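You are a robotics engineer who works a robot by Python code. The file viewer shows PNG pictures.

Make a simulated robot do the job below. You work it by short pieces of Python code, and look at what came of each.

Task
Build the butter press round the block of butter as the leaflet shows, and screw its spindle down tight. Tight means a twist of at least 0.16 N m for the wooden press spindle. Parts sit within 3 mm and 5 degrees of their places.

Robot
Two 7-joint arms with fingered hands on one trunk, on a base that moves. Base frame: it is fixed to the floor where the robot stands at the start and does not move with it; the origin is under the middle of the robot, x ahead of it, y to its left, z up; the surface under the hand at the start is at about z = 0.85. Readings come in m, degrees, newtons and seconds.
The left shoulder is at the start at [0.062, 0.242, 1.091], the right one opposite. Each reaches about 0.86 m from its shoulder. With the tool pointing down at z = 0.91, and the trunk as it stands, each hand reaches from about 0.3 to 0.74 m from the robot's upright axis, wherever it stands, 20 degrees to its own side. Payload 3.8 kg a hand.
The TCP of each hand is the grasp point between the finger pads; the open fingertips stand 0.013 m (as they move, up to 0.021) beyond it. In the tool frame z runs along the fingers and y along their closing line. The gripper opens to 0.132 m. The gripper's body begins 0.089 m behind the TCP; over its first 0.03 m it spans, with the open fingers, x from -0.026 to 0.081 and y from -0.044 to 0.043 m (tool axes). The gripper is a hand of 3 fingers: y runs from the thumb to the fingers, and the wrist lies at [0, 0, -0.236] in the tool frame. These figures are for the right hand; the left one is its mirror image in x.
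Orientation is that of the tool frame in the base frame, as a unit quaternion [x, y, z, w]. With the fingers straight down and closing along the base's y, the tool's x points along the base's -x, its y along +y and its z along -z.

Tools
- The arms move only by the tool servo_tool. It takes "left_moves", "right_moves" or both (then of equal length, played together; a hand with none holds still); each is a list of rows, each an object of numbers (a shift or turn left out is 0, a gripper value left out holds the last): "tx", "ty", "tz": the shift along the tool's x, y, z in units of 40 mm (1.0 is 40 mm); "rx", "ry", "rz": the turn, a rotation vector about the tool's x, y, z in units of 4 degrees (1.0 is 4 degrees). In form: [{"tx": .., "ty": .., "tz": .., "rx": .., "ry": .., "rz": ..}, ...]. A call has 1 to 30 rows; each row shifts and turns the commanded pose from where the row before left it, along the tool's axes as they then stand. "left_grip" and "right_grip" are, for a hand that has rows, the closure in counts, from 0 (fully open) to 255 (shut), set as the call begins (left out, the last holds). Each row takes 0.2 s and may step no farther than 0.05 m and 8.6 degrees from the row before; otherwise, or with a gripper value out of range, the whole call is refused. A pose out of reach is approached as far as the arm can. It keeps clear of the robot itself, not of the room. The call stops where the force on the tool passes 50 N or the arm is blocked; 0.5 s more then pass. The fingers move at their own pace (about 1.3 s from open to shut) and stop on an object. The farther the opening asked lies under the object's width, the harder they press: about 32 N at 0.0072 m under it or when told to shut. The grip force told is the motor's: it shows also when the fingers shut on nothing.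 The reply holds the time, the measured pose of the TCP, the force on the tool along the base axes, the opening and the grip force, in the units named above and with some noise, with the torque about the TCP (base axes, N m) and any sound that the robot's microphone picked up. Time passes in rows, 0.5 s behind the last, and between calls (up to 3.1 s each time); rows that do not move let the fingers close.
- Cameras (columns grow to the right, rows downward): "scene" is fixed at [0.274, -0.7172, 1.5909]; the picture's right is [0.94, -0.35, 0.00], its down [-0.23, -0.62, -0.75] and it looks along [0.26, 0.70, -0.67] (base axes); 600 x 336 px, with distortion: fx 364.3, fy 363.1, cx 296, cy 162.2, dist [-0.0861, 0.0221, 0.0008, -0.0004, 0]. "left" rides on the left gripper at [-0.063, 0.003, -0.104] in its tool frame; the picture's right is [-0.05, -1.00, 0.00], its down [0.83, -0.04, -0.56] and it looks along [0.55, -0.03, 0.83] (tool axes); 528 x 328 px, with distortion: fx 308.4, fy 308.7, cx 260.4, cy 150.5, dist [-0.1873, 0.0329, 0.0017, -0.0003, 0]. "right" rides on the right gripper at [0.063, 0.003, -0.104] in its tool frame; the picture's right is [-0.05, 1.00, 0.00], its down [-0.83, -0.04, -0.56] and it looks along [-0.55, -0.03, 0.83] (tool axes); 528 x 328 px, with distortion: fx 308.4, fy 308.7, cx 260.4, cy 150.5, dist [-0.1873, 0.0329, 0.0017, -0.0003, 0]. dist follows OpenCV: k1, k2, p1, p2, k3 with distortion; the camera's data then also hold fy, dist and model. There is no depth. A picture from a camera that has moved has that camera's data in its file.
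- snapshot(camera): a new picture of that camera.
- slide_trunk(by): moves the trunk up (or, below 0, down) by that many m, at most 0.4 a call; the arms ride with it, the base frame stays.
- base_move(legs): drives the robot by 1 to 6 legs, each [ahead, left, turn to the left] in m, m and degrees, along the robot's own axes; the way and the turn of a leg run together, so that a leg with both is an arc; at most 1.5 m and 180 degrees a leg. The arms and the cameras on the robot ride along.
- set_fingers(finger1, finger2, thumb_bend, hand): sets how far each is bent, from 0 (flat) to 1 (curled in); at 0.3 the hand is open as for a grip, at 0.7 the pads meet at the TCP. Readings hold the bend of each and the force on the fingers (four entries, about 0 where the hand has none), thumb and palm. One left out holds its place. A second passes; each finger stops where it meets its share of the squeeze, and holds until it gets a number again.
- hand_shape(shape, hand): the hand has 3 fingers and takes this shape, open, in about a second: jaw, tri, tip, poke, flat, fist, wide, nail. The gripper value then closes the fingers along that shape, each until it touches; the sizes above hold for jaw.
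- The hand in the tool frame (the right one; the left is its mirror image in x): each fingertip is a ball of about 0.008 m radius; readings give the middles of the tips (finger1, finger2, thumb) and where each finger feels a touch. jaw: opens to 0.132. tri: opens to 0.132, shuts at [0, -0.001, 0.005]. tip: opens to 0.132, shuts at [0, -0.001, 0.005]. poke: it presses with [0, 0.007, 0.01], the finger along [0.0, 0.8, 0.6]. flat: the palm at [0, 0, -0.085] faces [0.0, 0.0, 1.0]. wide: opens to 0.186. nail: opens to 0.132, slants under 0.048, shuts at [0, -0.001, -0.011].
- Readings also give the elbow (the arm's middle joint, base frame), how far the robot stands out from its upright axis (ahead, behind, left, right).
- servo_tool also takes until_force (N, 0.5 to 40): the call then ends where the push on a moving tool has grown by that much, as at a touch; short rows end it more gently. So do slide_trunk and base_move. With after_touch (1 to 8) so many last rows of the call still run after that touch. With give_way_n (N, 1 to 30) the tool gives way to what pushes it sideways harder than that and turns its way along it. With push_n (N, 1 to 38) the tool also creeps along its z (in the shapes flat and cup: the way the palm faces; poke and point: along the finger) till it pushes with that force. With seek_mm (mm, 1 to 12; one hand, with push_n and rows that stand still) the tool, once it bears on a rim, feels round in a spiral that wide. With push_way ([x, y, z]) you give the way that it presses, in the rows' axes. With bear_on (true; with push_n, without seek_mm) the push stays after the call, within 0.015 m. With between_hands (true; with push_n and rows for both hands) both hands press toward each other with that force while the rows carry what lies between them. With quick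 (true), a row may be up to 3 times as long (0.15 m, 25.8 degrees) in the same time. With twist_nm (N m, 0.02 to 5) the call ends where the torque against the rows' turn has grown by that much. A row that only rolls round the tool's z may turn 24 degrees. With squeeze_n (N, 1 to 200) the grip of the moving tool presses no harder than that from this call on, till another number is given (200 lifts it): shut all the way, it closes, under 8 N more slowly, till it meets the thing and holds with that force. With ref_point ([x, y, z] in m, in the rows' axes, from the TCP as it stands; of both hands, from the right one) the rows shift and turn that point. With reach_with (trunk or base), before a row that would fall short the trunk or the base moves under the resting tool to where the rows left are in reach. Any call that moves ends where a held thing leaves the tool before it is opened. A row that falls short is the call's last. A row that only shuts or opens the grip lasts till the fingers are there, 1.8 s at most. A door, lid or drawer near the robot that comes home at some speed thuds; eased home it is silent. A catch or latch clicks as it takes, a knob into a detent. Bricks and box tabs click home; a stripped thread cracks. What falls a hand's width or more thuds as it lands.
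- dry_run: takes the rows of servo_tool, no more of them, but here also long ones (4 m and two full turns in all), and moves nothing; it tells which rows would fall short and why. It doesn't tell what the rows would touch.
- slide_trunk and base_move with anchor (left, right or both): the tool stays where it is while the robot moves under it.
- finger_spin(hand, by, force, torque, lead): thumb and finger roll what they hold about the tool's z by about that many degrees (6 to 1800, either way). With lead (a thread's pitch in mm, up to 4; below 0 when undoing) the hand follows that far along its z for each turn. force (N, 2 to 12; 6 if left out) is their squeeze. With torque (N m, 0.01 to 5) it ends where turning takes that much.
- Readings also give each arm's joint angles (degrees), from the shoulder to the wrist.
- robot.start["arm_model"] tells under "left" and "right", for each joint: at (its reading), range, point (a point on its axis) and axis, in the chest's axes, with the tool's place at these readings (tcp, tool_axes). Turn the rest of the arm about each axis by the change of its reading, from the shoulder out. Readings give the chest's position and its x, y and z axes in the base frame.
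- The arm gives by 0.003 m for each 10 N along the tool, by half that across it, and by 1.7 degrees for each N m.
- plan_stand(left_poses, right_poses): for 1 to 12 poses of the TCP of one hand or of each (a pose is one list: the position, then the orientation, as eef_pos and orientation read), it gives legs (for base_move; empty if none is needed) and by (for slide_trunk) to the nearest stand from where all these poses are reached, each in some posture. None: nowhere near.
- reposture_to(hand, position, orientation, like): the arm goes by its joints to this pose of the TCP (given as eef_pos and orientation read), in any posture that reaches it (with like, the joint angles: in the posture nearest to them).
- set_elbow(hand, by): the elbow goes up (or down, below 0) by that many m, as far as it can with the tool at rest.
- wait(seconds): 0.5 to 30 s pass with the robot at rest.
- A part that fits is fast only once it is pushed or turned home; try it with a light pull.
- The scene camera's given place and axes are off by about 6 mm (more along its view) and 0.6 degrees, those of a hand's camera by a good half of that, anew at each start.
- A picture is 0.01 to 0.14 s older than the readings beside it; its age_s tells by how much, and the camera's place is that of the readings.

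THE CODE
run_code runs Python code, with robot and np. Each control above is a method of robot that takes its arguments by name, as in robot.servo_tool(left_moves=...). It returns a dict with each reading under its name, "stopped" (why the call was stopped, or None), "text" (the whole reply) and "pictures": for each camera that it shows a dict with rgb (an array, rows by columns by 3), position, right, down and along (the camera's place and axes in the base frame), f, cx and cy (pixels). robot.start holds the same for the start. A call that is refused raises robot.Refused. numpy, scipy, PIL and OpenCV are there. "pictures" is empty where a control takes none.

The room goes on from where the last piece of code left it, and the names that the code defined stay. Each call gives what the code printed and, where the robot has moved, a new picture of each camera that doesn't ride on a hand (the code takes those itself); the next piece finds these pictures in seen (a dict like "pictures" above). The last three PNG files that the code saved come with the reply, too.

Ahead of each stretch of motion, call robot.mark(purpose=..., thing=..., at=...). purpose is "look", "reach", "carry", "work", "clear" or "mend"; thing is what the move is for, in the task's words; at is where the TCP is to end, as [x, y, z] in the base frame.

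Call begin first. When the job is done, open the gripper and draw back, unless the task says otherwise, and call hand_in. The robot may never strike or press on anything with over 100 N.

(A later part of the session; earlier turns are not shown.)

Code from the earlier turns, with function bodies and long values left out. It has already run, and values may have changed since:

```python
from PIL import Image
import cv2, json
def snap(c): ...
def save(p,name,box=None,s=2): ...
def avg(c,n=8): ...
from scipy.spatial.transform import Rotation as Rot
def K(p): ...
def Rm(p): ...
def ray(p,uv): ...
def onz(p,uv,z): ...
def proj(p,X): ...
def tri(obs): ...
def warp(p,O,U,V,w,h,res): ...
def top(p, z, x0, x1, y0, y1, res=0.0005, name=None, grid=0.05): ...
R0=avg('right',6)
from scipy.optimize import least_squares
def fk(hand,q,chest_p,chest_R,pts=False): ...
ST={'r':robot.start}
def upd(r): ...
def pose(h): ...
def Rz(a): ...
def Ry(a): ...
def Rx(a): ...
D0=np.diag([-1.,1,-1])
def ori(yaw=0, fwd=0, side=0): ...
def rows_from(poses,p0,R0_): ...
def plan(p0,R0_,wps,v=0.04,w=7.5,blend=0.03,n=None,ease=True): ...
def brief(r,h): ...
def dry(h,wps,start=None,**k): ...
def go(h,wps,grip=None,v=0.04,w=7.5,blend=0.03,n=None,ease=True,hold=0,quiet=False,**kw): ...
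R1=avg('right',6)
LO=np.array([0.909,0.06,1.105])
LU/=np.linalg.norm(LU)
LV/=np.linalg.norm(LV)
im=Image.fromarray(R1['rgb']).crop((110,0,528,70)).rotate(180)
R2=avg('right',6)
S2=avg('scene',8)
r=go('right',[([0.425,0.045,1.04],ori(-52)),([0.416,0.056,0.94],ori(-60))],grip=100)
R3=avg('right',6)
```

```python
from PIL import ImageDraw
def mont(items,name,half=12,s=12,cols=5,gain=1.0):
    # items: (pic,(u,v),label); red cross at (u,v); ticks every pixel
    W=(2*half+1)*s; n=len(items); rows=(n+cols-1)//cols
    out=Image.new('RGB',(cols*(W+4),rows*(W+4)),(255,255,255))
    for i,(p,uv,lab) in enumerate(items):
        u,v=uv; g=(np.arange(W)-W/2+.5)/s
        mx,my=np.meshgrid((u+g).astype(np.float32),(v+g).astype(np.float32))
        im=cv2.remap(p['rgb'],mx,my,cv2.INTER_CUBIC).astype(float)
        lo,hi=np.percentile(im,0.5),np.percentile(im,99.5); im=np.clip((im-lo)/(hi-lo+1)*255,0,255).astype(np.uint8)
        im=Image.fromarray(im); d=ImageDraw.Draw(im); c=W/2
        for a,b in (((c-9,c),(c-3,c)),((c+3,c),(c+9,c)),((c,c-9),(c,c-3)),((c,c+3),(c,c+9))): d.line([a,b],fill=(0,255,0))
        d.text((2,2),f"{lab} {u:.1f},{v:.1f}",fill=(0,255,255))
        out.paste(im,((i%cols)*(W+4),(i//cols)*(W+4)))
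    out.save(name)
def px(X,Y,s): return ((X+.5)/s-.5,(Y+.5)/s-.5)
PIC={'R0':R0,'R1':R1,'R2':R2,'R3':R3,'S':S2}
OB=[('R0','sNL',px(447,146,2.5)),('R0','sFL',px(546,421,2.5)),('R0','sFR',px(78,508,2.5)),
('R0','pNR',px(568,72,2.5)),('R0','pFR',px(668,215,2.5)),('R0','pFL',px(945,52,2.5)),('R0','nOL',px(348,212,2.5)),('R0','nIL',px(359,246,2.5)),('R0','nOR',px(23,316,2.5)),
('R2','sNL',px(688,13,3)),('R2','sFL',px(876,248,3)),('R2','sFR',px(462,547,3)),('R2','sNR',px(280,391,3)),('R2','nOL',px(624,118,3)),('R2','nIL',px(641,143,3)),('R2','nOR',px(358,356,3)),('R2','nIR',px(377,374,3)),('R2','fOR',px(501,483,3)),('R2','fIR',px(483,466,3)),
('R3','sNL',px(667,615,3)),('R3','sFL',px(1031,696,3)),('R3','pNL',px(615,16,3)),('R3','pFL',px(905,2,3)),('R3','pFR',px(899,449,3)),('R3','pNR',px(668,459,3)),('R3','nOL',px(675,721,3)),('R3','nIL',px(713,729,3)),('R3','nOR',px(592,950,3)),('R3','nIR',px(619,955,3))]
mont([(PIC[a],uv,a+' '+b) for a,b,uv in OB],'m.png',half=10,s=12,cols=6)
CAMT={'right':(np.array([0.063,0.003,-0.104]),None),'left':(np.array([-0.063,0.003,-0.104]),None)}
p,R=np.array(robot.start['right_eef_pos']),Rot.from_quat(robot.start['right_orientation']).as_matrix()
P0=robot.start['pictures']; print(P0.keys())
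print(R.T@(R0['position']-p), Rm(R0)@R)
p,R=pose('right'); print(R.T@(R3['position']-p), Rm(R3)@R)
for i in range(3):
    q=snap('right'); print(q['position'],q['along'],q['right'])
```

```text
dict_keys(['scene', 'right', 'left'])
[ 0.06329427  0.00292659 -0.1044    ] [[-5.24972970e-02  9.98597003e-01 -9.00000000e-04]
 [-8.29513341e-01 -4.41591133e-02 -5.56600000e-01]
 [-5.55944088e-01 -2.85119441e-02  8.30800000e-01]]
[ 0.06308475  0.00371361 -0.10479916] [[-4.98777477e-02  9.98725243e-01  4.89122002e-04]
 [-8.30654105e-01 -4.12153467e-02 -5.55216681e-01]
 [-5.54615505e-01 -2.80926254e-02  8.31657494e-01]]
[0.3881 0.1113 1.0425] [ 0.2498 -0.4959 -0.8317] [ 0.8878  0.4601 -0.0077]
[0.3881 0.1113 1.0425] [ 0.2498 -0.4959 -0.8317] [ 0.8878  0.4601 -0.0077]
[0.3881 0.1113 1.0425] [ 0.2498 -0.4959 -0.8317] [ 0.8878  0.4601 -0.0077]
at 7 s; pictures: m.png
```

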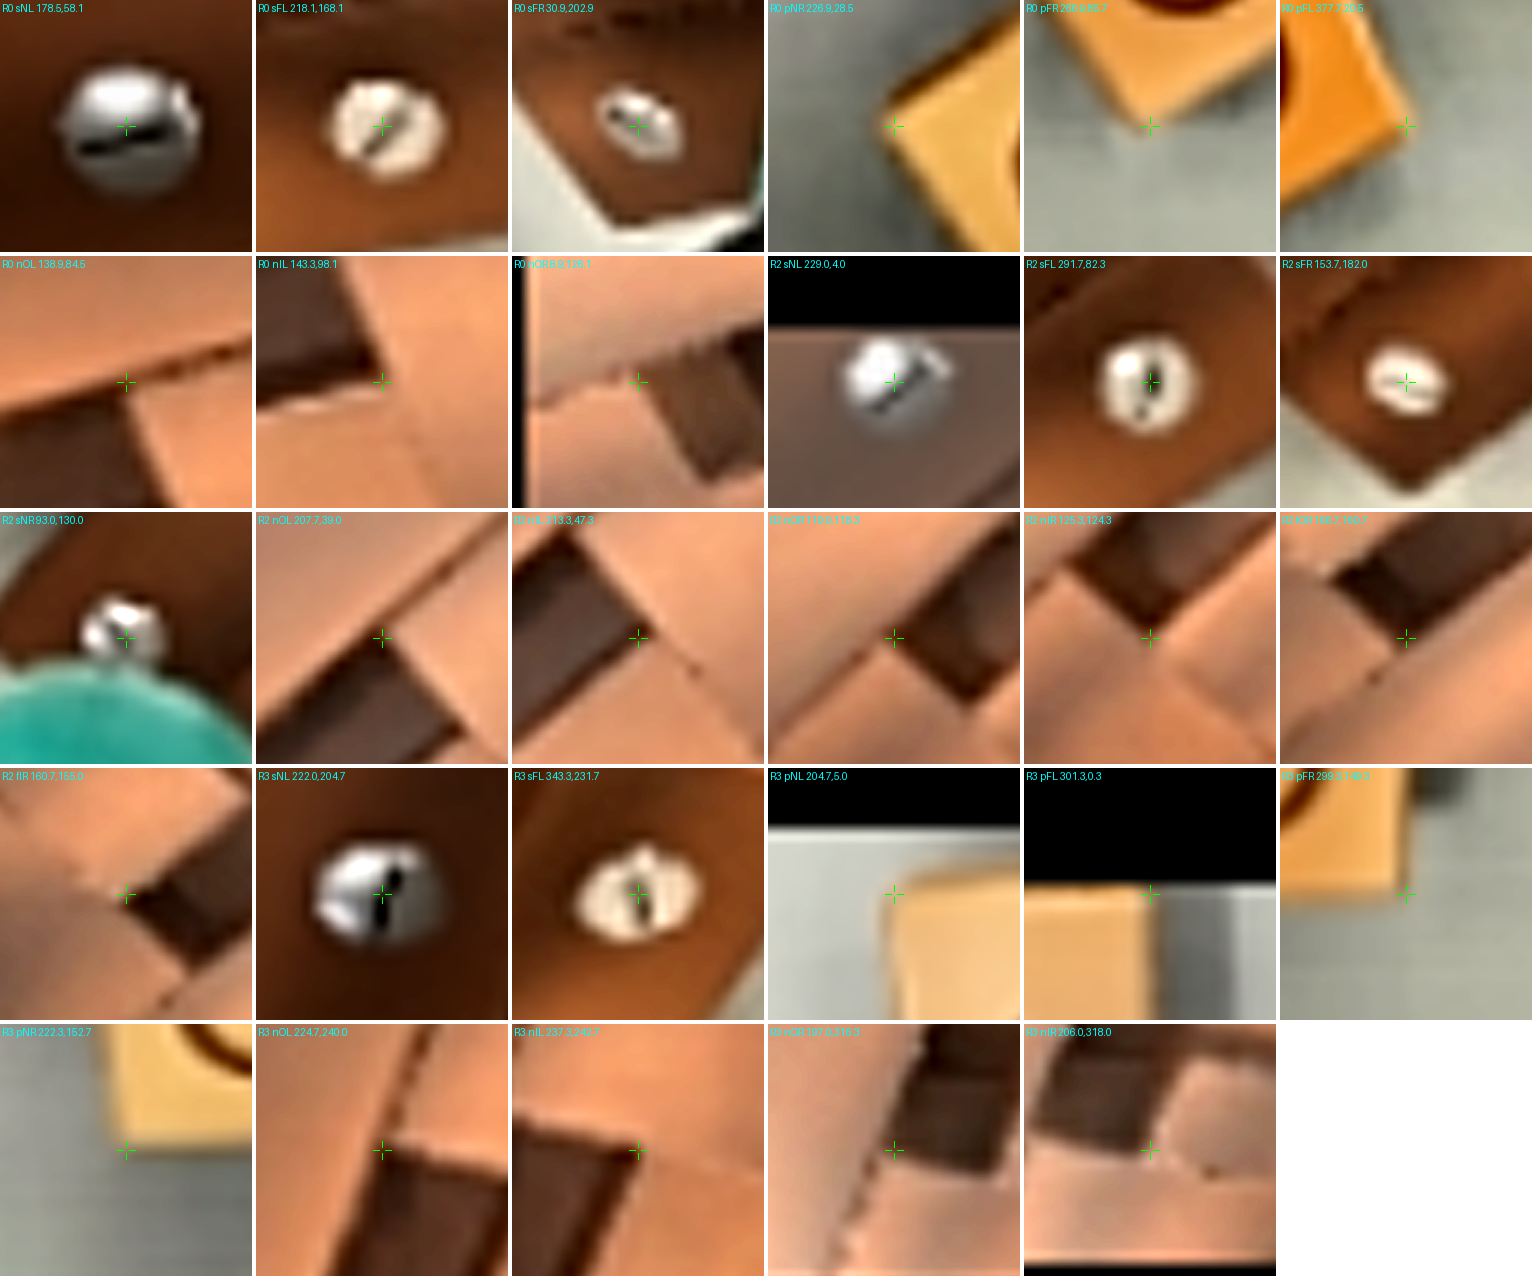

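```python
from scipy.ndimage import map_coordinates, gaussian_filter
MT=np.array([0.0632,0.0031,-0.1044]); 
MR=(Rm(R0)@Rot.from_quat(robot.start['right_orientation']).as_matrix()+Rm(R3)@pose('right')[1])/2
U_,_,V_=np.linalg.svd(MR); MR=U_@V_   # rows: cam axes in tool frame
def adj(p,d):
    # d: shift (camera axes, m) and turn (camera axes, rad)
    q=dict(p); M=Rm(p); q['position']=p['position']+M.T@d[:3]; M2=Rot.from_rotvec(d[3:6]).as_matrix().T@M
    q['right'],q['down'],q['along']=M2; return q
def toolcam(p,mt=None,mr=None):
    q=dict(p); q['position']=MT if mt is None else mt; q['right'],q['down'],q['along']=MR if mr is None else mr; return q
def tip_edge(p,c,ang0,ang1,tc):
    # radial edge search round the projected ball
    uv=proj(tc,c)[0]; rad=308*0.008/np.linalg.norm(c-tc['position']); im=p['rgb'].astype(float)
    teal=(im[...,1]-im[...,0])/(im.sum(2)/3+25); out=[]
    for a in np.radians(np.linspace(ang0,ang1,14)):
        rr=np.linspace(rad-9,rad+12,85); u=uv[0]+rr*np.cos(a); v=uv[1]+rr*np.sin(a)
        f=map_coordinates(im[...,0],[v,u],order=1); g=np.gradient(gaussian_filter(f,2)); i=np.argmax(g)
        out.append((u[i],v[i]))
    return np.array(out)
tc=toolcam(R3)
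TIPS=[]
for p,c,a0,a1 in [(R3,np.array([0.0117,0.0471,0.0049]),140,280),(R3,np.array([-0.0117,0.0471,0.0049]),140,250),(R3,np.array([0,-0.0495,0.0042]),-95,25),
                  (R0,np.array([0.0117,0.0741,0.0049]),160,290),(R1,np.array([-0.0117,0.0741,0.0049]),160,280),(R1,np.array([0,-0.075,0.0043]),-110,10)]:
    TIPS.append((p,c,tip_edge(p,c,a0,a1,tc)))
out=[]
for p,c,e in TIPS:
    uv=proj(tc,c)[0]; q=dict(p); im=cv2.resize(p['rgb'],None,fx=6,fy=6,interpolation=cv2.INTER_CUBIC)
    for u,v in e: cv2.circle(im,(int(u*6+2.5),int(v*6+2.5)),2,(255,0,0),-1)
    d=c-tc['position']; d/=np.linalg.norm(d); a=np.cross(d,[0,0,1]);a/=np.linalg.norm(a);b=np.cross(d,a)
    for u,v in proj(tc,[c+0.008*(a*np.cos(t)+b*np.sin(t)) for t in np.linspace(0,6.28,40)]): cv2.circle(im,(int(u*6+2.5),int(v*6+2.5)),1,(255,255,0),-1)
    out.append(im[int(uv[1]*6)-200:int(uv[1]*6)+200,int(uv[0]*6)-200:int(uv[0]*6)+200])
Image.fromarray(np.vstack([np.hstack(out[:3]),np.hstack(out[3:])])).save('m.png')
```

```text
at 7 s; pictures: m.png
```

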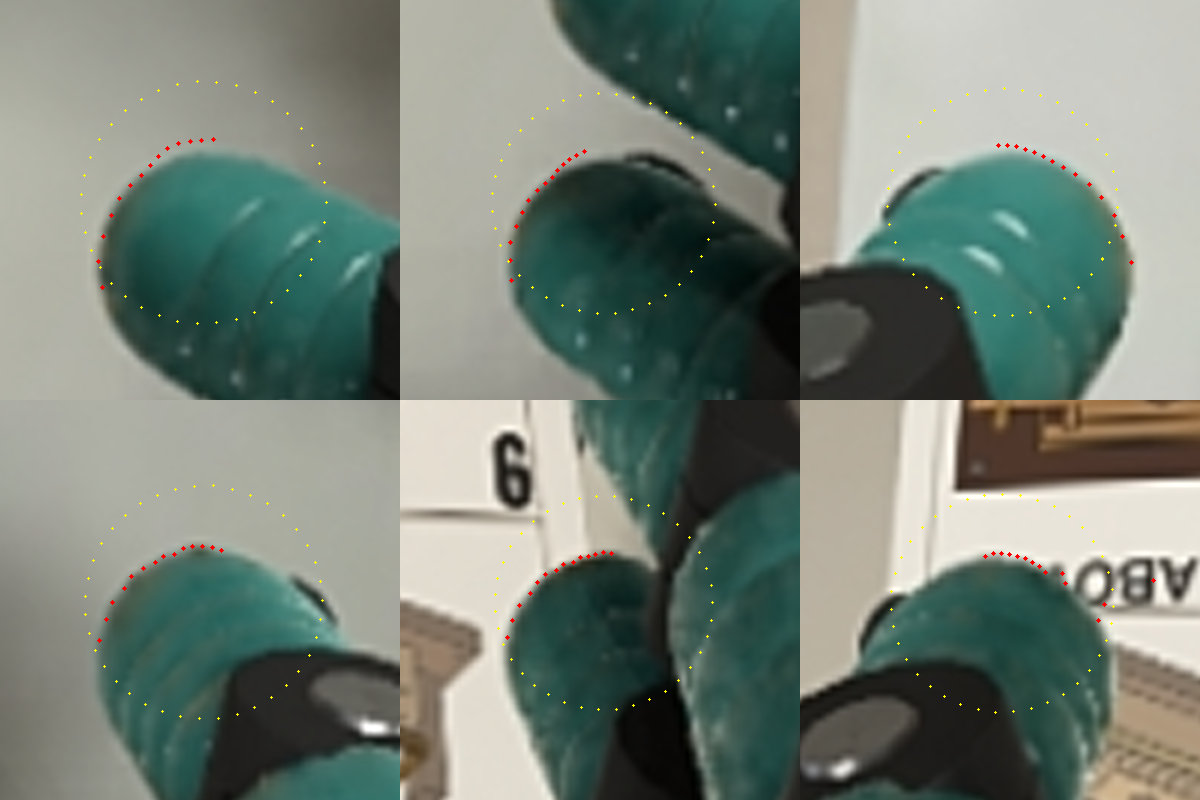

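```python
d0=np.array([-0.001,-0.0045,0,0,0,0]); tc2=adj(tc,d0)
TIPS=[(p,c,tip_edge(p,c,a0,a1,tc2)) for p,c,a0,a1 in [(R3,np.array([0.0117,0.0471,0.0049]),140,280),(R3,np.array([-0.0117,0.0471,0.0049]),140,250),(R3,np.array([0,-0.0495,0.0042]),-95,25),
                  (R0,np.array([0.0117,0.0741,0.0049]),160,290),(R1,np.array([-0.0117,0.0741,0.0049]),160,275),(R2,np.array([0,-0.075,0.0043]),-30,10),(R1,np.array([0,-0.075,0.0043]),-110,-70)]]
corr={('R0','sNL'):(.3,.3),('R0','sFL'):(.4,.2),('R0','pNR'):(-1,-.2),('R0','pFR'):(-.5,.6),('R0','pFL'):(.7,-.1),('R0','nOL'):(-.2,.5),('R0','nIL'):(.1,-.1),('R0','nOR'):(-.4,-1),
('R2','sNL'):(.3,.1),('R2','sFL'):(0,.3),('R2','nOL'):(0,-.2),('R2','nIL'):(1.2,0),('R2','sNR'):(-.2,0),('R3','sNL'):(0,.2),('R3','sFL'):(0,.3),('R3','pNL'):(-.8,-.3),('R3','pFR'):(-.2,.4),('R3','pNR'):(-.5,.2),('R3','nIL'):(.5,-.2),('R3','nOL'):(0,-.5),('R3','nOR'):(-.7,0),('R3','nIR'):(0,.7),('R2','fIR'):(-.5,1)}
OB2=[(a,b,tuple(np.array(uv)+corr.get((a,b),(0,0)))) for a,b,uv in OB if (a,b)!=('R3','pFL')]
def PFm(c,yaw): return lambda a,b,h=0: np.array(c)+Rz(yaw)@np.array([a,b,h])
def model(x):
    cx,cy,cz,yaw,sa,sb,sh,si,so,sl,px_,py_,pz,pyaw,pa,pb=x
    F=PFm([cx,cy,cz],yaw); G=PFm([px_,py_,pz],pyaw)
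    return dict(sNL=F(-sa,sb,sh),sFL=F(sa,sb,sh),sFR=F(sa,-sb,sh),sNR=F(-sa,-sb,sh),nOL=F(-so,sl),nIL=F(-si,sl),nOR=F(-so,-sl),nIR=F(-si,-sl),fOR=F(so,-sl),fIR=F(si,-sl),
      pNL=G(-pa,pb),pFL=G(pa,pb),pNR=G(-pa,-pb),pFR=G(pa,-pb))
def res(x,tw=1.0):
    d=x[:6]; M=model(x[6:]); r=[]
    for a,b,uv in OB2: r+=list((proj(adj(PIC[a],d),M[b])[0]-uv)/0.5)
    t=adj(tc,d)
    for p,c,e in TIPS:
        D=ray(t,e); v=c-t['position']; r+=list(tw*(np.linalg.norm(np.cross(D,v),axis=1)-0.008)/0.0008)
    r+=list(d[:3]/0.003)+list(d[3:]/np.radians(0.35))+[(x[12]-0.001)/0.0005]
    return np.array(r)
x0=np.r_[d0,0.505,-0.14,0.875,10,0.05,0.108,0.001,0.028,0.04,0.07,0.42,0.05,0.86,30,0.027,0.049]
for tw in (0,1):
    f=least_squares(res,x0,args=(tw,),loss='soft_l1',x_scale=np.r_[[1e-3]*9,1,[1e-3]*9,1,1e-3,1e-3]); print(tw,f.cost,(f.x[:3]*1000).round(2),np.degrees(f.x[3:6]).round(2),f.x[6:].round(4))
    print(np.sqrt(np.diag(np.linalg.inv(f.jac.T@f.jac))).round(4))
print((f.fun[:2*len(OB2)]*0.5).round(1))
DR=f.x[:6]; XB=f.x[6:]
```

```text
0 7.876544487947497 [-2.03 -0.76 -0.78] [ 0.43  0.56 -0.23] [ 5.01800e-01 -1.36800e-01  8.76700e-01  1.02668e+01  4.97000e-02
  1.07500e-01  9.00000e-04  2.74000e-02  3.81000e-02  6.97000e-02
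  4.15500e-01  4.97000e-02  8.65600e-01  3.05391e+01  2.66000e-02
  4.86000e-02]
[1.200e-03 1.900e-03 2.600e-03 2.700e-03 5.400e-03 3.200e-03 8.000e-04
 7.000e-04 3.200e-03 2.704e-01 2.000e-04 5.000e-04 3.000e-04 3.000e-04
 3.000e-04 4.000e-04 4.000e-04 3.000e-04 3.400e-03 3.317e-01 2.000e-04
 3.000e-04]
1 23.68151095822039 [-1.28 -3.9   1.47] [0.3  0.28 0.01] [ 5.00600e-01 -1.37400e-01  8.73000e-01  9.95730e+00  4.98000e-02
  1.07800e-01  8.00000e-04  2.76000e-02  3.84000e-02  6.99000e-02
  4.15200e-01  5.01000e-02  8.60800e-01  3.01845e+01  2.68000e-02
  4.89000e-02]
[4.000e-04 3.000e-04 3.000e-04 1.900e-03 2.700e-03 1.700e-03 5.000e-04
 6.000e-04 5.000e-04 1.417e-01 2.000e-04 4.000e-04 3.000e-04 3.000e-04
 3.000e-04 3.000e-04 3.000e-04 3.000e-04 8.000e-04 2.454e-01 2.000e-04
 2.000e-04]
[ 0.3  0.4  0.4  0.1  0.7 -0.3  0.1  0.4 -0.4  0.   0.3  0.4 -0.3  0.2
  0.4 -0.2  0.8  0.1 -0.3 -0.  -0.1 -0.1 -0.1  0.  -0.3  0.1 -0.7 -0.3
 -0.2 -0.5 -0.6 -0.   0.1  0.4 -0.2  0.6 -0.2 -0.4 -0.1  0.2  0.1  0.1
 -0.4  0.1 -0.3 -0.1  0.1 -0.4  0.4  0.2  0.   0.   0.1 -0.  -0.1 -0.6]
at 7 s; pictures: none, as the robot has not moved
```

```python
def cal(p): return adj(p,DR)
PC=np.array([0.5006,-0.1374,0.873]); PY=9.96; F=PFm(PC,PY)
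def toP(X): return (np.array(X)-PC)@Rz(PY)
def vert(p,uv,X):
    d=ray(p,uv)[0]; o=p['position']; t=((X[:2]-o[:2])@d[:2])/(d[:2]@d[:2]); return o+t*d
c3=cal(R3);c2=cal(R2);c0=cal(R0);c1=cal(R1)
a=onz(c3,px(635,563,3),0.873); print(toP(a), vert(c3,px(645,513,3),a))
a=onz(c3,px(1090,664,3),0.873); print(toP(a), vert(c3,px(1072,616,3),a))
a=onz(c0,px(483,96,2.5),0.873); print(toP(a), vert(c0,px(493,83,2.5),a))
def ptop(p,h,a0,a1,b0,b1,res=0.0002,name=None,grid=0.01,Fr=None,gain=1.0,yaw=None,c=None):
    yaw=PY if yaw is None else yaw; c=PC if c is None else c; Fr=PFm(c,yaw); Rr=Rz(yaw)
    im=warp(p,Fr(a1,b1,h),-Rr[:,1],-Rr[:,0],b1-b0,a1-a0,res); im=np.clip(255*(im/255.)**(1/gain),0,255).astype(np.uint8)
    if grid:
        ov=im.copy()
        for x in np.arange(np.ceil(a0/grid)*grid,a1,grid):
            v=int(round((a1-x)/res)); cv2.line(ov,(0,v),(im.shape[1],v),(0,255,255),1)
            for o in (im,ov): cv2.putText(o,'%d'%round(x*1000),(2,v-2),0,0.4,(0,255,0),1)
        for y in np.arange(np.ceil(b0/grid)*grid,b1,grid):
            u=int(round((b1-y)/res)); cv2.line(ov,(u,0),(u,im.shape[0]),(0,255,255),1)
            for o in (im,ov): cv2.putText(o,'%d'%round(y*1000),(u+2,12),0,0.4,(0,255,0),1)
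        im=cv2.addWeighted(im,0.82,ov,0.18,0)
    if name: Image.fromarray(im).save(name)
    return im
Image.fromarray(np.vstack([ptop(c,0,-0.05,0.05,-0.13,0.13,gain=1.6) for c in (c0,c2,c3)])).save('t.png')
save(S2,'s1.png',(225,150,285,200),14)
```

```text
[-0.06080296  0.12141163  0.        ] [ 0.41965904 -0.02834788  0.85355162]
[0.0597853  0.12295695 0.        ] [ 0.53800146 -0.00623181  0.85453776]
[-0.06133207  0.12194739  0.        ] [ 0.41899216 -0.02800303  0.85668858]
at 7 s; pictures: t.png, s1.png
```

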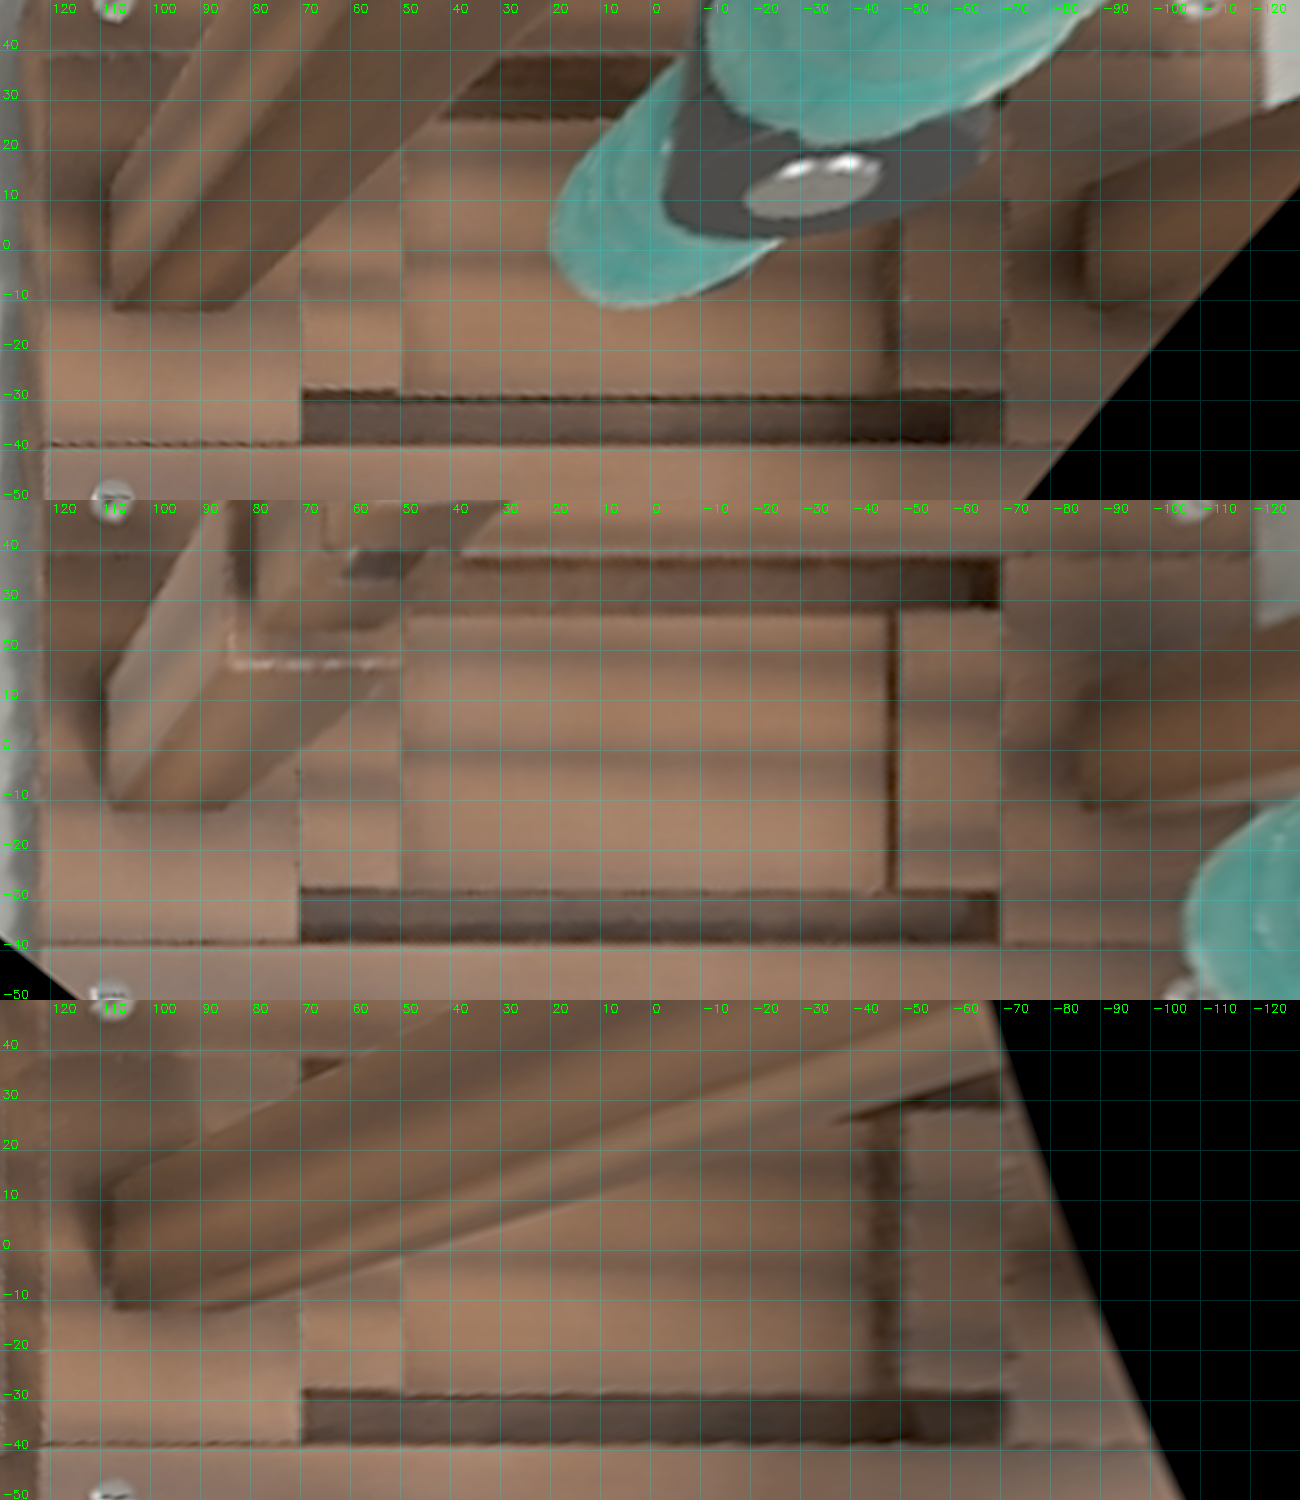

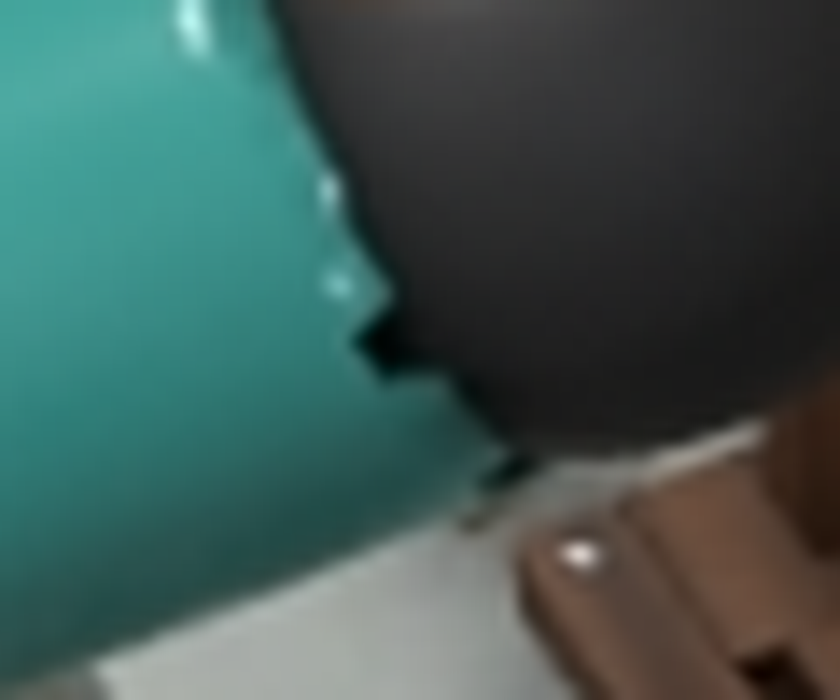

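```python
print(r['pictures'].keys())
MTs=[]
def mtlog(r,h='right'):
    if h in r['pictures']:
        q=r['pictures'][h]; p,R=np.array(r[h+'_eef_pos']),Rot.from_quat(r[h+'_orientation']).as_matrix()
        print(q['position'],R.T@(q['position']-p))
mtlog(r)
G=PFm([0.4152,0.0501,0.861],30.2); g=G(0,-0.015)
robot.mark(purpose='reach',thing='print plate of the butter press',at=[g[0],g[1],0.866])
r=go('right',[([g[0],g[1],0.90],ori(-59.8)),([g[0],g[1],0.875],ori(-59.8))],grip=112,v=0.025,blend=0.01)
r=go('right',[([g[0],g[1],0.860],ori(-59.8))],v=0.003,ease=False,until_force=2.5)
print(r['right_fingertips']); mtlog(r)
R4=avg('right',3); save(R4,'r.png',None,3)
```

```text
dict_keys([])
right t=8.4 p=[0.422  0.0367 0.8761] yaw=-59.6 fwd=0.0 side=0.4 F=[0.3, 0.5, -0.5] M=[0.01, 0.03, 0.0] open=0.0738 gf=0.0 ff=[0.0, 0.1, 0.0, 0.0, 0.0, 0.1] q=[117.7, 35.2, -83.1, 102.0, 95.9, -81.3, 61.2] elb=[0.3992, -0.2602, 1.155] stopped=None
    ["right joints allow a turn about the tool's z of: [110.0, -230.0]"]
right t=10.1 p=[0.4244 0.0392 0.8638] yaw=-60.0 fwd=-0.2 side=0.0 F=[-0.9, -0.6, 1.2] M=[-0.02, 0.01, 0.01] open=0.0736 gf=0.0 ff=[0.0, 0.1, 0.0, 0.1, 0.0, 0.0] q=[118.1, 35.0, -84.8, 101.5, 95.9, -79.6, 61.1] elb=[0.4024, -0.2554, 1.1517] stopped=stopped in row 6 (right hand): the force on the tool changed by as much as was asked; the commanded pose now lies on the row's line, as far along as the tool got
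    ["right joints allow a turn about the tool's z of: [110.0, -230.0]", "stopped in row 6 (right hand): the force on the tool changed by as much as was asked; the commanded pose now lies on the row's line, as far along as the tool got"]
[[0.0124, 0.0451, 0.0048], [-0.0122, 0.0451, 0.0047], [0.0001, -0.0459, 0.0034]]
at 10 s; pictures: scene, r.png
```

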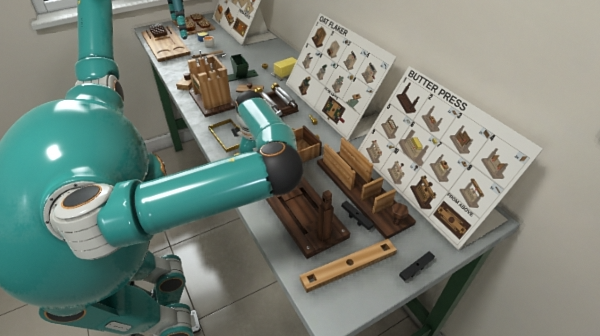

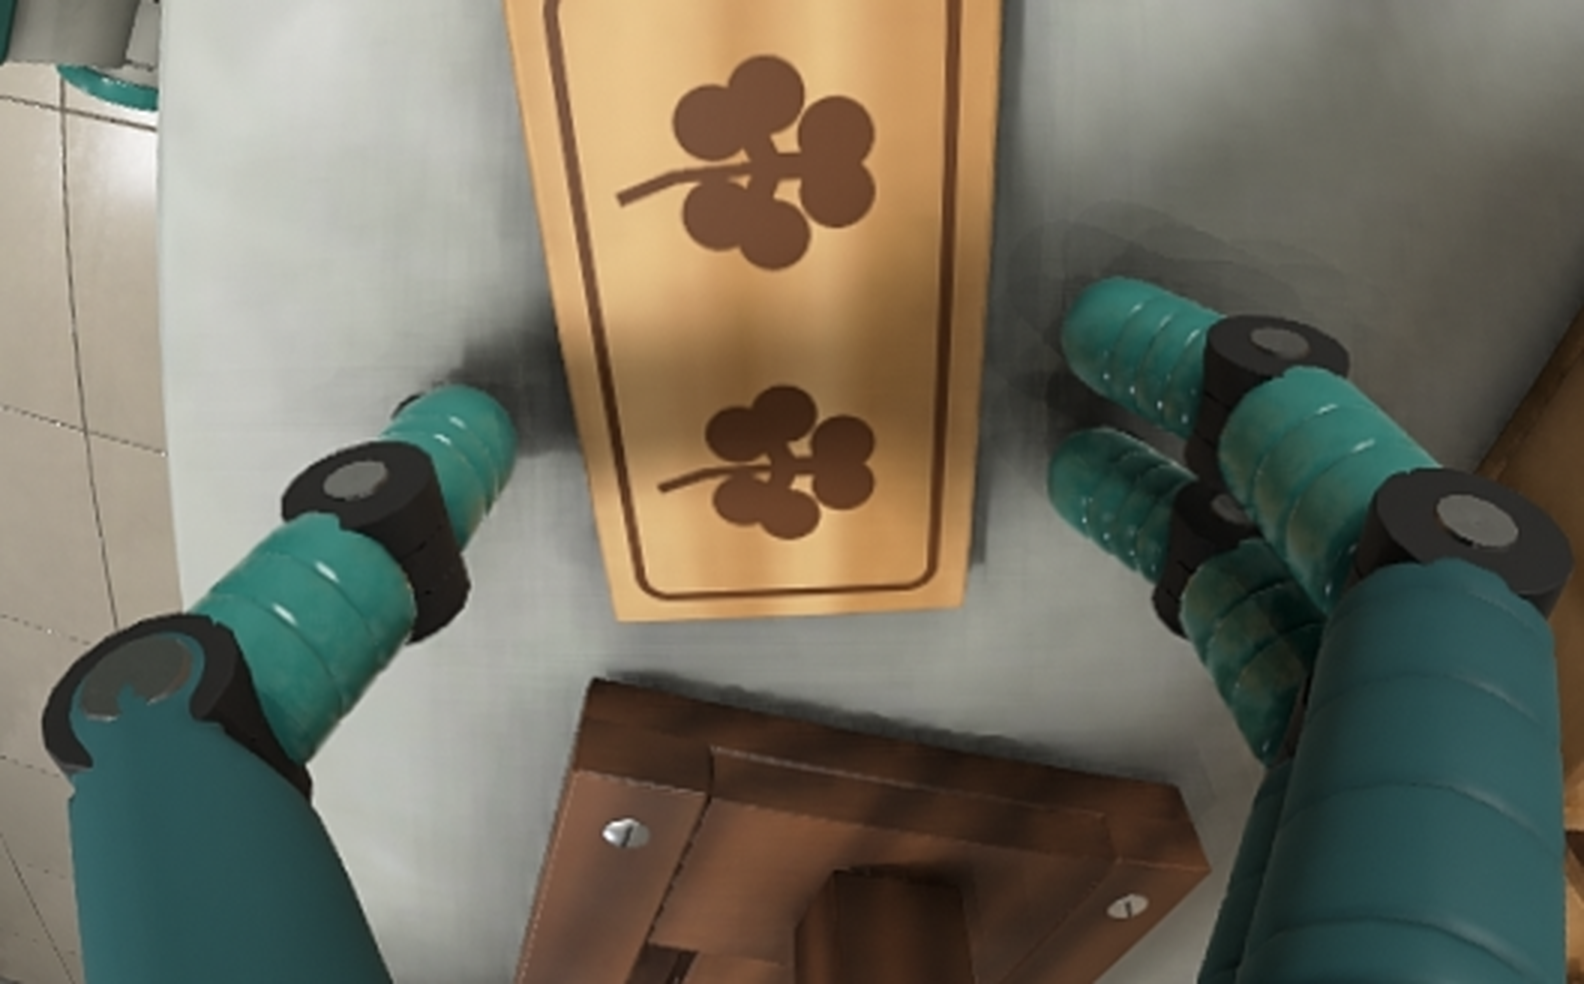

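```python
def campose(p):
    R=Rm(p).T@MR; U_,_,V_=np.linalg.svd(R); R=U_@V_
    return p['position']-R@MT,R
def show(p,R):
    e=Rot.from_matrix(R@D0).as_euler('ZYX',degrees=True); print(np.round(p,4),'yaw %.2f fwd %.2f side %.2f'%(e[0],-e[1],e[2]))
for q in (R0,R1,R2,R3,R4): show(*campose(q))
print(r['text'])
c4=cal(R4)
for nm,uv in (('pNR',px(618,621,3)),('pFR',px(961,607,3))): print(nm,onz(c4,uv,0.861),model(XB)[nm])
for nm,uv in (('sNL',px(626,833,3)),('sFL',px(1127,907,3))): print(nm,onz(c4,uv,0.874),model(XB)[nm])
a=onz(c4,px(572,770,3),0.873); print(toP(a), vert(c4,px(594,678,3),a))
a=onz(c4,px(1211,867,3),0.873); print(toP(a), vert(c4,px(1176,784,3),a))
st=ST['r']; print(fk('right',st['right_joint angles'],np.array(st['chest position']),np.array(st['chest axes']).T)[0])
```

```text
[0.4383 0.0182 0.987 ] yaw 0.04 fwd 0.05 side 0.04
[ 0.6599 -0.1699  1.0892] yaw 10.73 fwd 17.79 side 0.22
[ 0.4703 -0.028   1.0741] yaw -25.18 fwd 0.42 side 0.25
[0.4166 0.0549 0.938 ] yaw -59.67 fwd -0.08 side -0.45
[0.4243 0.039  0.8635] yaw -59.97 fwd -0.21 side 0.04
time_s: 10.1
left_eef_pos: [0.3097, 0.3116, 1.2219]
left_orientation: [0.0, 1.0, 0.0, 0.0]
left_ft_force: [0.0, -0.1, 0.7]
left_moment: [0.02, 0.0, -0.01]
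left_opening: 0.1319
left_grasp_force: 0.1
left_shape: jaw
left_bend: [0.3, 0.3, 0.3]
left_finger forces: [0.0, 0.1, 0.0, 0.0, 0.0, 0.1]
left_fingertips: [[-0.0115, 0.0742, 0.0045], [0.0118, 0.0744, 0.0054], [-0.0003, -0.0751, 0.0042]]
left_joint angles: [27.9, 131.4, 39.0, 98.7, -38.3, 114.8, -47.5]
left_elbow: [0.1051, 0.4747, 1.3141]
right_eef_pos: [0.4244, 0.0392, 0.8638]
right_orientation: [0.5, 0.866, 0.001, -0.001]
right_ft_force: [-0.9, -0.6, 1.2]
right_moment: [-0.02, 0.01, 0.01]
right_opening: 0.0736
right_grasp_force: 0.0
right_shape: jaw
right_bend: [0.48, 0.48, 0.48]
right_finger forces: [0.0, 0.1, 0.0, 0.1, 0.0, 0.0]
right_fingertips: [[0.0124, 0.0451, 0.0048], [-0.0122, 0.0451, 0.0047], [0.0001, -0.0459, 0.0034]]
right_joint angles: [118.1, 35.0, -84.8, 101.5, 95.9, -79.6, 61.1]
right_elbow: [0.4024, -0.2554, 1.1517]
right joints allow a turn about the tool's z of: [110.0, -230.0]
trunk travel left (down, up): [-0.4, 0.082]
robot x, y, heading: [0.0032, -0.0032, -0.1]
stands out: [0.496, 0.28, 0.553, 0.321]
chest position: [0.0335, 0.0002, 1.0999]
chest axes: [[0.9148, 0.0, -0.404], [0.0, 1.0, 0.0], [0.404, 0.0, 0.9148]]
stopped in row 6 (right hand): the force on the tool changed by as much as was asked; the commanded pose now lies on the row's line, as far along as the tool got
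pNR [ 0.41650923 -0.00282606  0.861     ] [ 0.41666466 -0.00568323  0.86076872]
pFR [0.46207525 0.02360642 0.861     ] [0.46296394 0.02124687 0.86076872]
sNL [ 0.43250457 -0.03633911  0.874     ] [ 0.43289602 -0.03981167  0.87380208]
sFL [ 0.52918353 -0.01962324  0.874     ] [ 0.53100444 -0.02258793  0.87380208]
[-0.06101699  0.12422563  0.        ] [ 0.41952435 -0.02549075  0.85292197]
[0.05929922 0.12560016 0.        ] [ 0.53686334 -0.00403397  0.85279347]
[0.42449083 0.0384677  0.86405571]
at 10 s; pictures: none, as the robot has not moved
```

```python
PIC['R4']=R4
OB2+=[('R4','pNR',px(617,622,3)),('R4','pFR',px(962,607,3)),('R4','sNL',px(626,833,3)),('R4','sFL',px(1127,907,3)),('R4','nOL',px(649,944,3)),('R4','nIL',px(699,951,3))]
mont([(PIC[a],uv,a+' '+b) for a,b,uv in OB2[-6:]],'m.png',half=10,s=12,cols=6)
views=['R0','R2','R3','R4']
def res2(x,tw,sp):
    d=x[:6]; M=model(x[6:22]); r=[]; C={}
    for i,v in enumerate(views):
        e=x[22+6*i:28+6*i]; C[v]=adj(adj(PIC[v],d),e); r+=list(e[:3]/sp)+list(e[3:]/(sp*2.5))
    for a,b,uv in OB2: r+=list((proj(C[a],M[b])[0]-uv)/0.4)
    t=adj(tc,d)
    for p,c,e in TIPS:
        D=ray(t,e); v=c-t['position']; r+=list(tw*(np.linalg.norm(np.cross(D,v),axis=1)-0.008)/0.0008)
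    r+=list(d[:3]/0.003)+list(d[3:]/np.radians(0.35))+[(x[12]-0.001)/0.0005]
    return np.array(r)
for tw,sp in ((0,1e-5),(1,1e-5),(0,7e-4),(1,7e-4)):
    f=least_squares(res2,np.r_[DR,XB,np.zeros(24)],args=(tw,sp),loss='soft_l1',x_scale='jac'); print(tw,sp,round(f.cost,1),(f.x[:3]*1000).round(2),np.degrees(f.x[3:6]).round(2),np.array2string(f.x[6:22],precision=4,suppress_small=True))
    print((f.x[22:]*1000).round(1).reshape(4,6))
```

```text
0 1e-05 32.9 [-3.43 -0.66 -0.74] [ 0.59  0.9  -0.3 ] [ 0.5023 -0.1368  0.875  10.3933  0.05    0.1075  0.0007  0.0276  0.0382
  0.0696  0.4152  0.0496  0.8625 30.8439  0.027   0.0489]
[[ 0. -0.  0.  0.  0.  0.]
 [-0.  0.  0. -0. -0. -0.]
 [ 0. -0.  0.  0.  0. -0.]
 [-0.  0. -0. -0. -0.  0.]]
1 1e-05 52.9 [-2.31 -3.56  1.59] [ 0.42  0.63 -0.  ] [ 0.5014 -0.1369  0.8717 10.0476  0.05    0.1077  0.0005  0.0277  0.0385
  0.0697  0.4154  0.0503  0.8588 30.538   0.0271  0.049 ]
[[ 0.  0.  0. -0.  0. -0.]
 [-0.  0. -0. -0. -0. -0.]
 [ 0. -0.  0.  0.  0. -0.]
 [-0.  0. -0. -0. -0.  0.]]
0 0.0007 12.2 [-1.93 -1.13 -0.82] [0.51 0.34 0.11] [ 0.5006 -0.138   0.875   9.8231  0.05    0.1079  0.0007  0.0276  0.0382
  0.0699  0.4153  0.05    0.8629 30.1375  0.0269  0.049 ]
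[[-0.  -0.1  0.4  0.4  0.9  0.5]
 [-0.2  0.1 -0.1 -0.3 -0.5 -0.2]
 [ 0.3 -0.5 -0.2  0.1  0.4 -0.6]
 [-0.2  0.6 -0.1  0.1 -0.3  0.5]]
1 0.0007 23.1 [-1.93 -3.57  1.23] [0.48 0.51 0.14] [ 0.5005 -0.1369  0.8719  9.8484  0.05    0.1078  0.0007  0.0276  0.0382
  0.0698  0.4151  0.051   0.8597 30.1778  0.027   0.0491]
[[ 0.2  0.2  0.6 -0.2  0.8  0.2]
 [-0.3  0.1 -0.1 -0.3 -0.8 -0.1]
 [ 0.  -0.7 -0.2  0.3 -0.1 -0.6]
 [-0.3  0.5 -0.   0.3 -0.6  0.1]]
at 10 s; pictures: m.png
```

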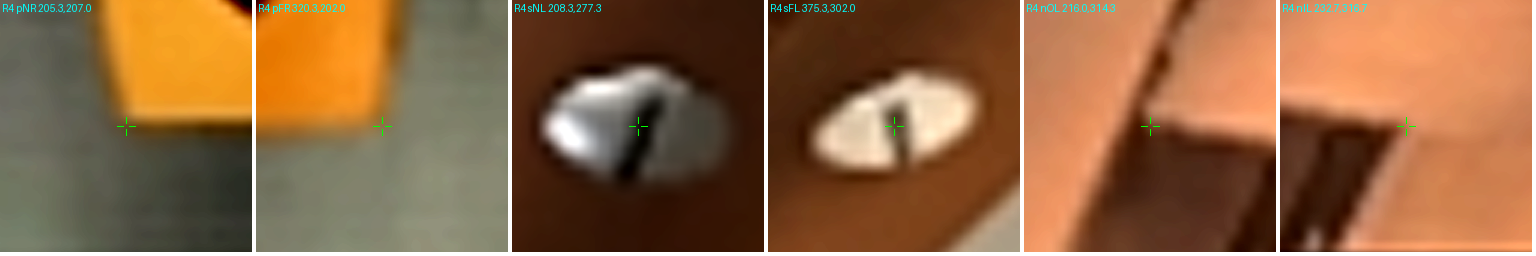

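```python
DR=f.x[:6]; XB=f.x[6:22]; PC=XB[:3].copy(); PY=XB[3]; F=PFm(PC,PY)
def grip(h,val,sq=None,n=1,**k):
    a={h+'_moves':[dict(tx=0.)]*n,h+'_grip':int(val)}
    if sq: a['squeeze_n']=sq
    r=upd(robot.servo_tool(**a,**k)); brief(r,h); print('   tips',r[h+'_fingertips']); return r
def cnt(op): return int(np.clip(round((0.132-op)/0.132*255),0,255))
r=grip('right',255,14)
pp=F(0,-0.013)
robot.mark(purpose='carry',thing='print plate into the recess of the base',at=[pp[0],pp[1],0.886])
r=go('right',[(np.r_[F(-0.058,0.182)[:2],0.905],ori(-62))],v=0.02)
R5=avg('right',3); save(R5,'r.png',None,3)
```

```text
right t=11.8 p=[0.4243 0.0391 0.8639] yaw=-60.0 fwd=-0.1 side=-0.1 F=[-0.1, 0.4, 0.6] M=[-0.01, 0.03, 0.03] open=0.049 gf=14.0 ff=[6.7, 6.3, 0.0, 0.0, 12.5, 0.1] q=[118.1, 34.9, -84.8, 101.5, 96.0, -79.7, 61.1] elb=[0.4034, -0.2575, 1.1496] stopped=None
    ["right joints allow a turn about the tool's z of: [110.0, -230.0]"]
   tips [[0.0116, 0.0324, 0.004], [-0.0115, 0.033, 0.0052], [0.0, -0.0326, 0.0038]]
right t=13.1 p=[0.4131 0.031  0.9054] yaw=-62.0 fwd=-0.0 side=0.0 F=[0.1, 0.4, -0.6] M=[0.02, -0.02, 0.03] open=0.0404 gf=13.8 ff=[5.5, 4.9, 0.0, 0.1, 12.4, 0.0] q=[121.2, 37.4, -81.7, 104.4, 99.9, -83.1, 64.6] elb=[0.3941, -0.2661, 1.1743] stopped=None
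    ["right joints allow a turn about the tool's z of: [110.0, -230.0]"]
at 13 s; pictures: scene, r.png
```

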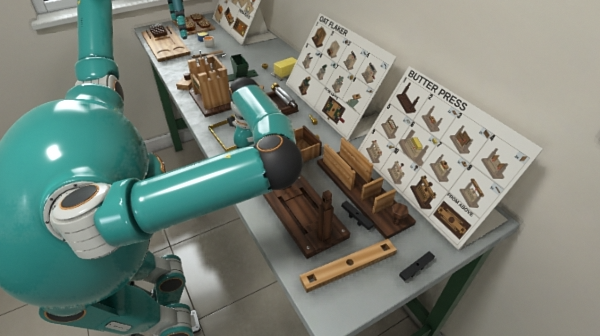

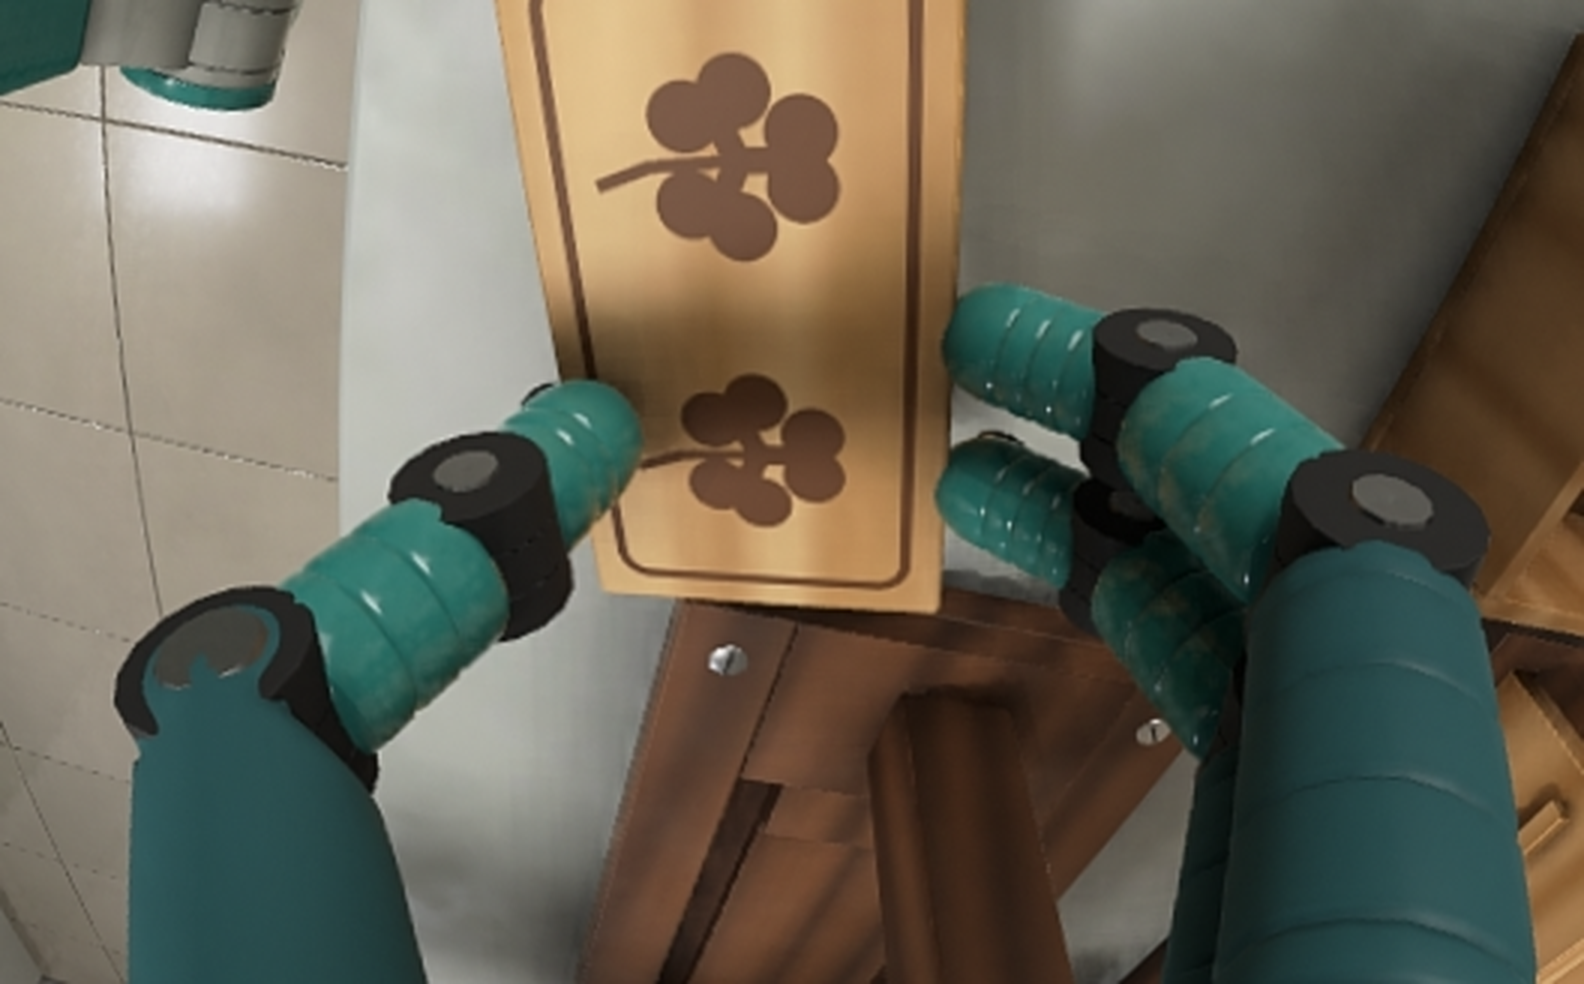

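```python
print(r['right_fingertips'])
R5b=avg('right',3)
print(np.abs(R5b['rgb'].astype(int)-R5['rgb']).mean())
sift=cv2.SIFT_create(contrastThreshold=0.01)
def plate_pose(p,tcam):
    # features on the plate's top from R4, in the plate's frame
    G0=np.array([XB[10],XB[11],XB[12]]); Rg=Rz(XB[13]); c=adj(cal(R4),f4)
    pts=[(px(621,200,3),0),(px(660,488,3),1)]
    return None
f4=f.x[40:46]
c4=adj(cal(R4),f4); G0=XB[10:13]; Rg=Rz(XB[13])
A4=[px(621,200,3),px(660,488,3),px(617,622,3),px(962,607,3),px(766,57,3),px(773,270,3),px(875,190,3),px(783,386,3),px(790,539,3),px(875,478,3)]
A5=[px(599,185,3),px(640,463,3),px(604,591,3),px(940,613,3),px(734,54,3),px(744,261,3),px(841,187,3),px(752,374,3),px(765,527,3),px(845,472,3)]
L=(onz(c4,A4,G0[2])-G0)@Rg; tcr=adj(tc,DR)
def fitpose(cam,L,uv,x0):
    ff=least_squares(lambda x:(proj(cam,x[:3]+Rot.from_rotvec(x[3:]).apply(L@B0.T))-np.array(uv)).ravel(),x0); return ff
B0=np.array([[0,1,0],[1,0,0],[0,0,-1.]])
for A in (A4,A5):
    ff=fitpose(tcr,L,A,np.array([0.015,0,0.004,0,0,0])); print(ff.x[:3].round(4),np.degrees(ff.x[3:]).round(1),np.abs(ff.fun).max().round(2))
save(seen['scene'],'s1.png',(220,120,300,200),12)
```

```text
[[0.0114, 0.0276, 0.0049], [-0.0116, 0.0277, 0.0042], [0.0001, -0.0284, 0.0045]]
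6.400079299088445
[ 0.0153 -0.0016  0.004 ] [ 0.  -0.2 -0.2] 0.0
[ 0.0154 -0.0054  0.0076] [-9.3 -0.6 -0.3] 0.92
at 13 s; pictures: s1.png
```

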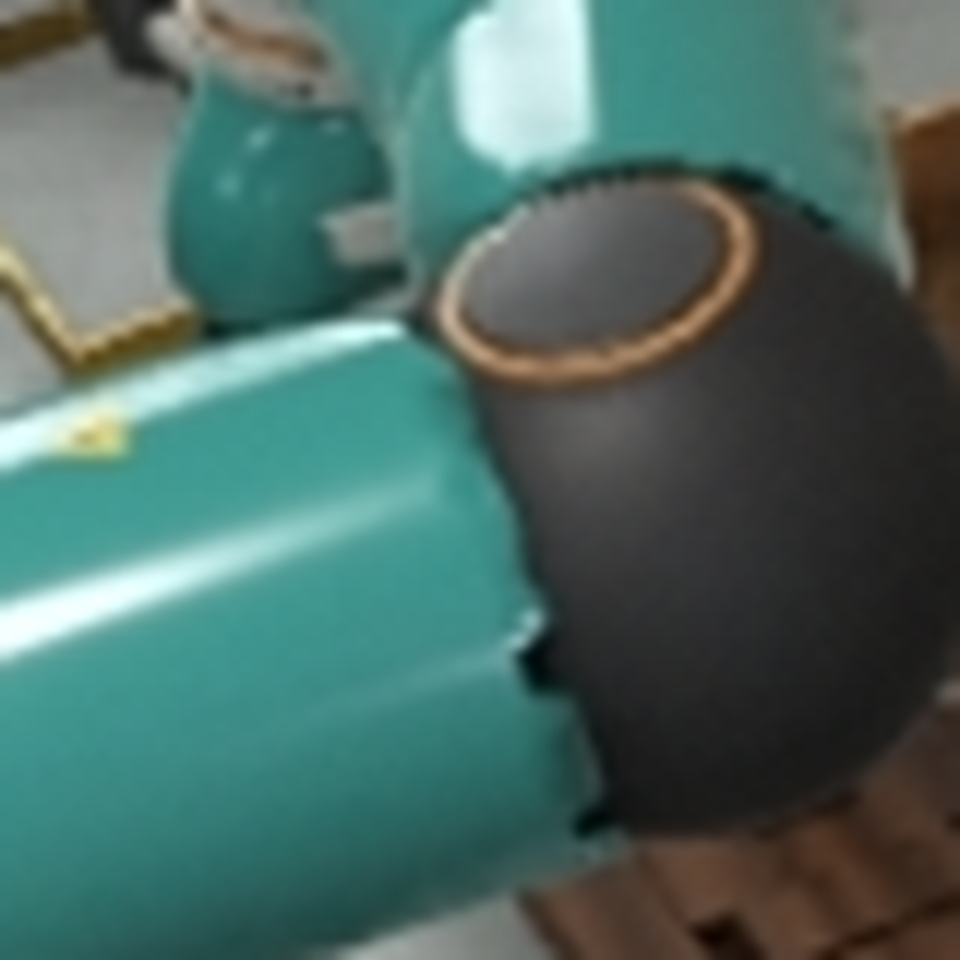

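```python
save(R5b,'r.png',None,3); save(snap('right'),'r2.png',None,2)
```

```text
at 13 s; pictures: r.png, r2.png
```

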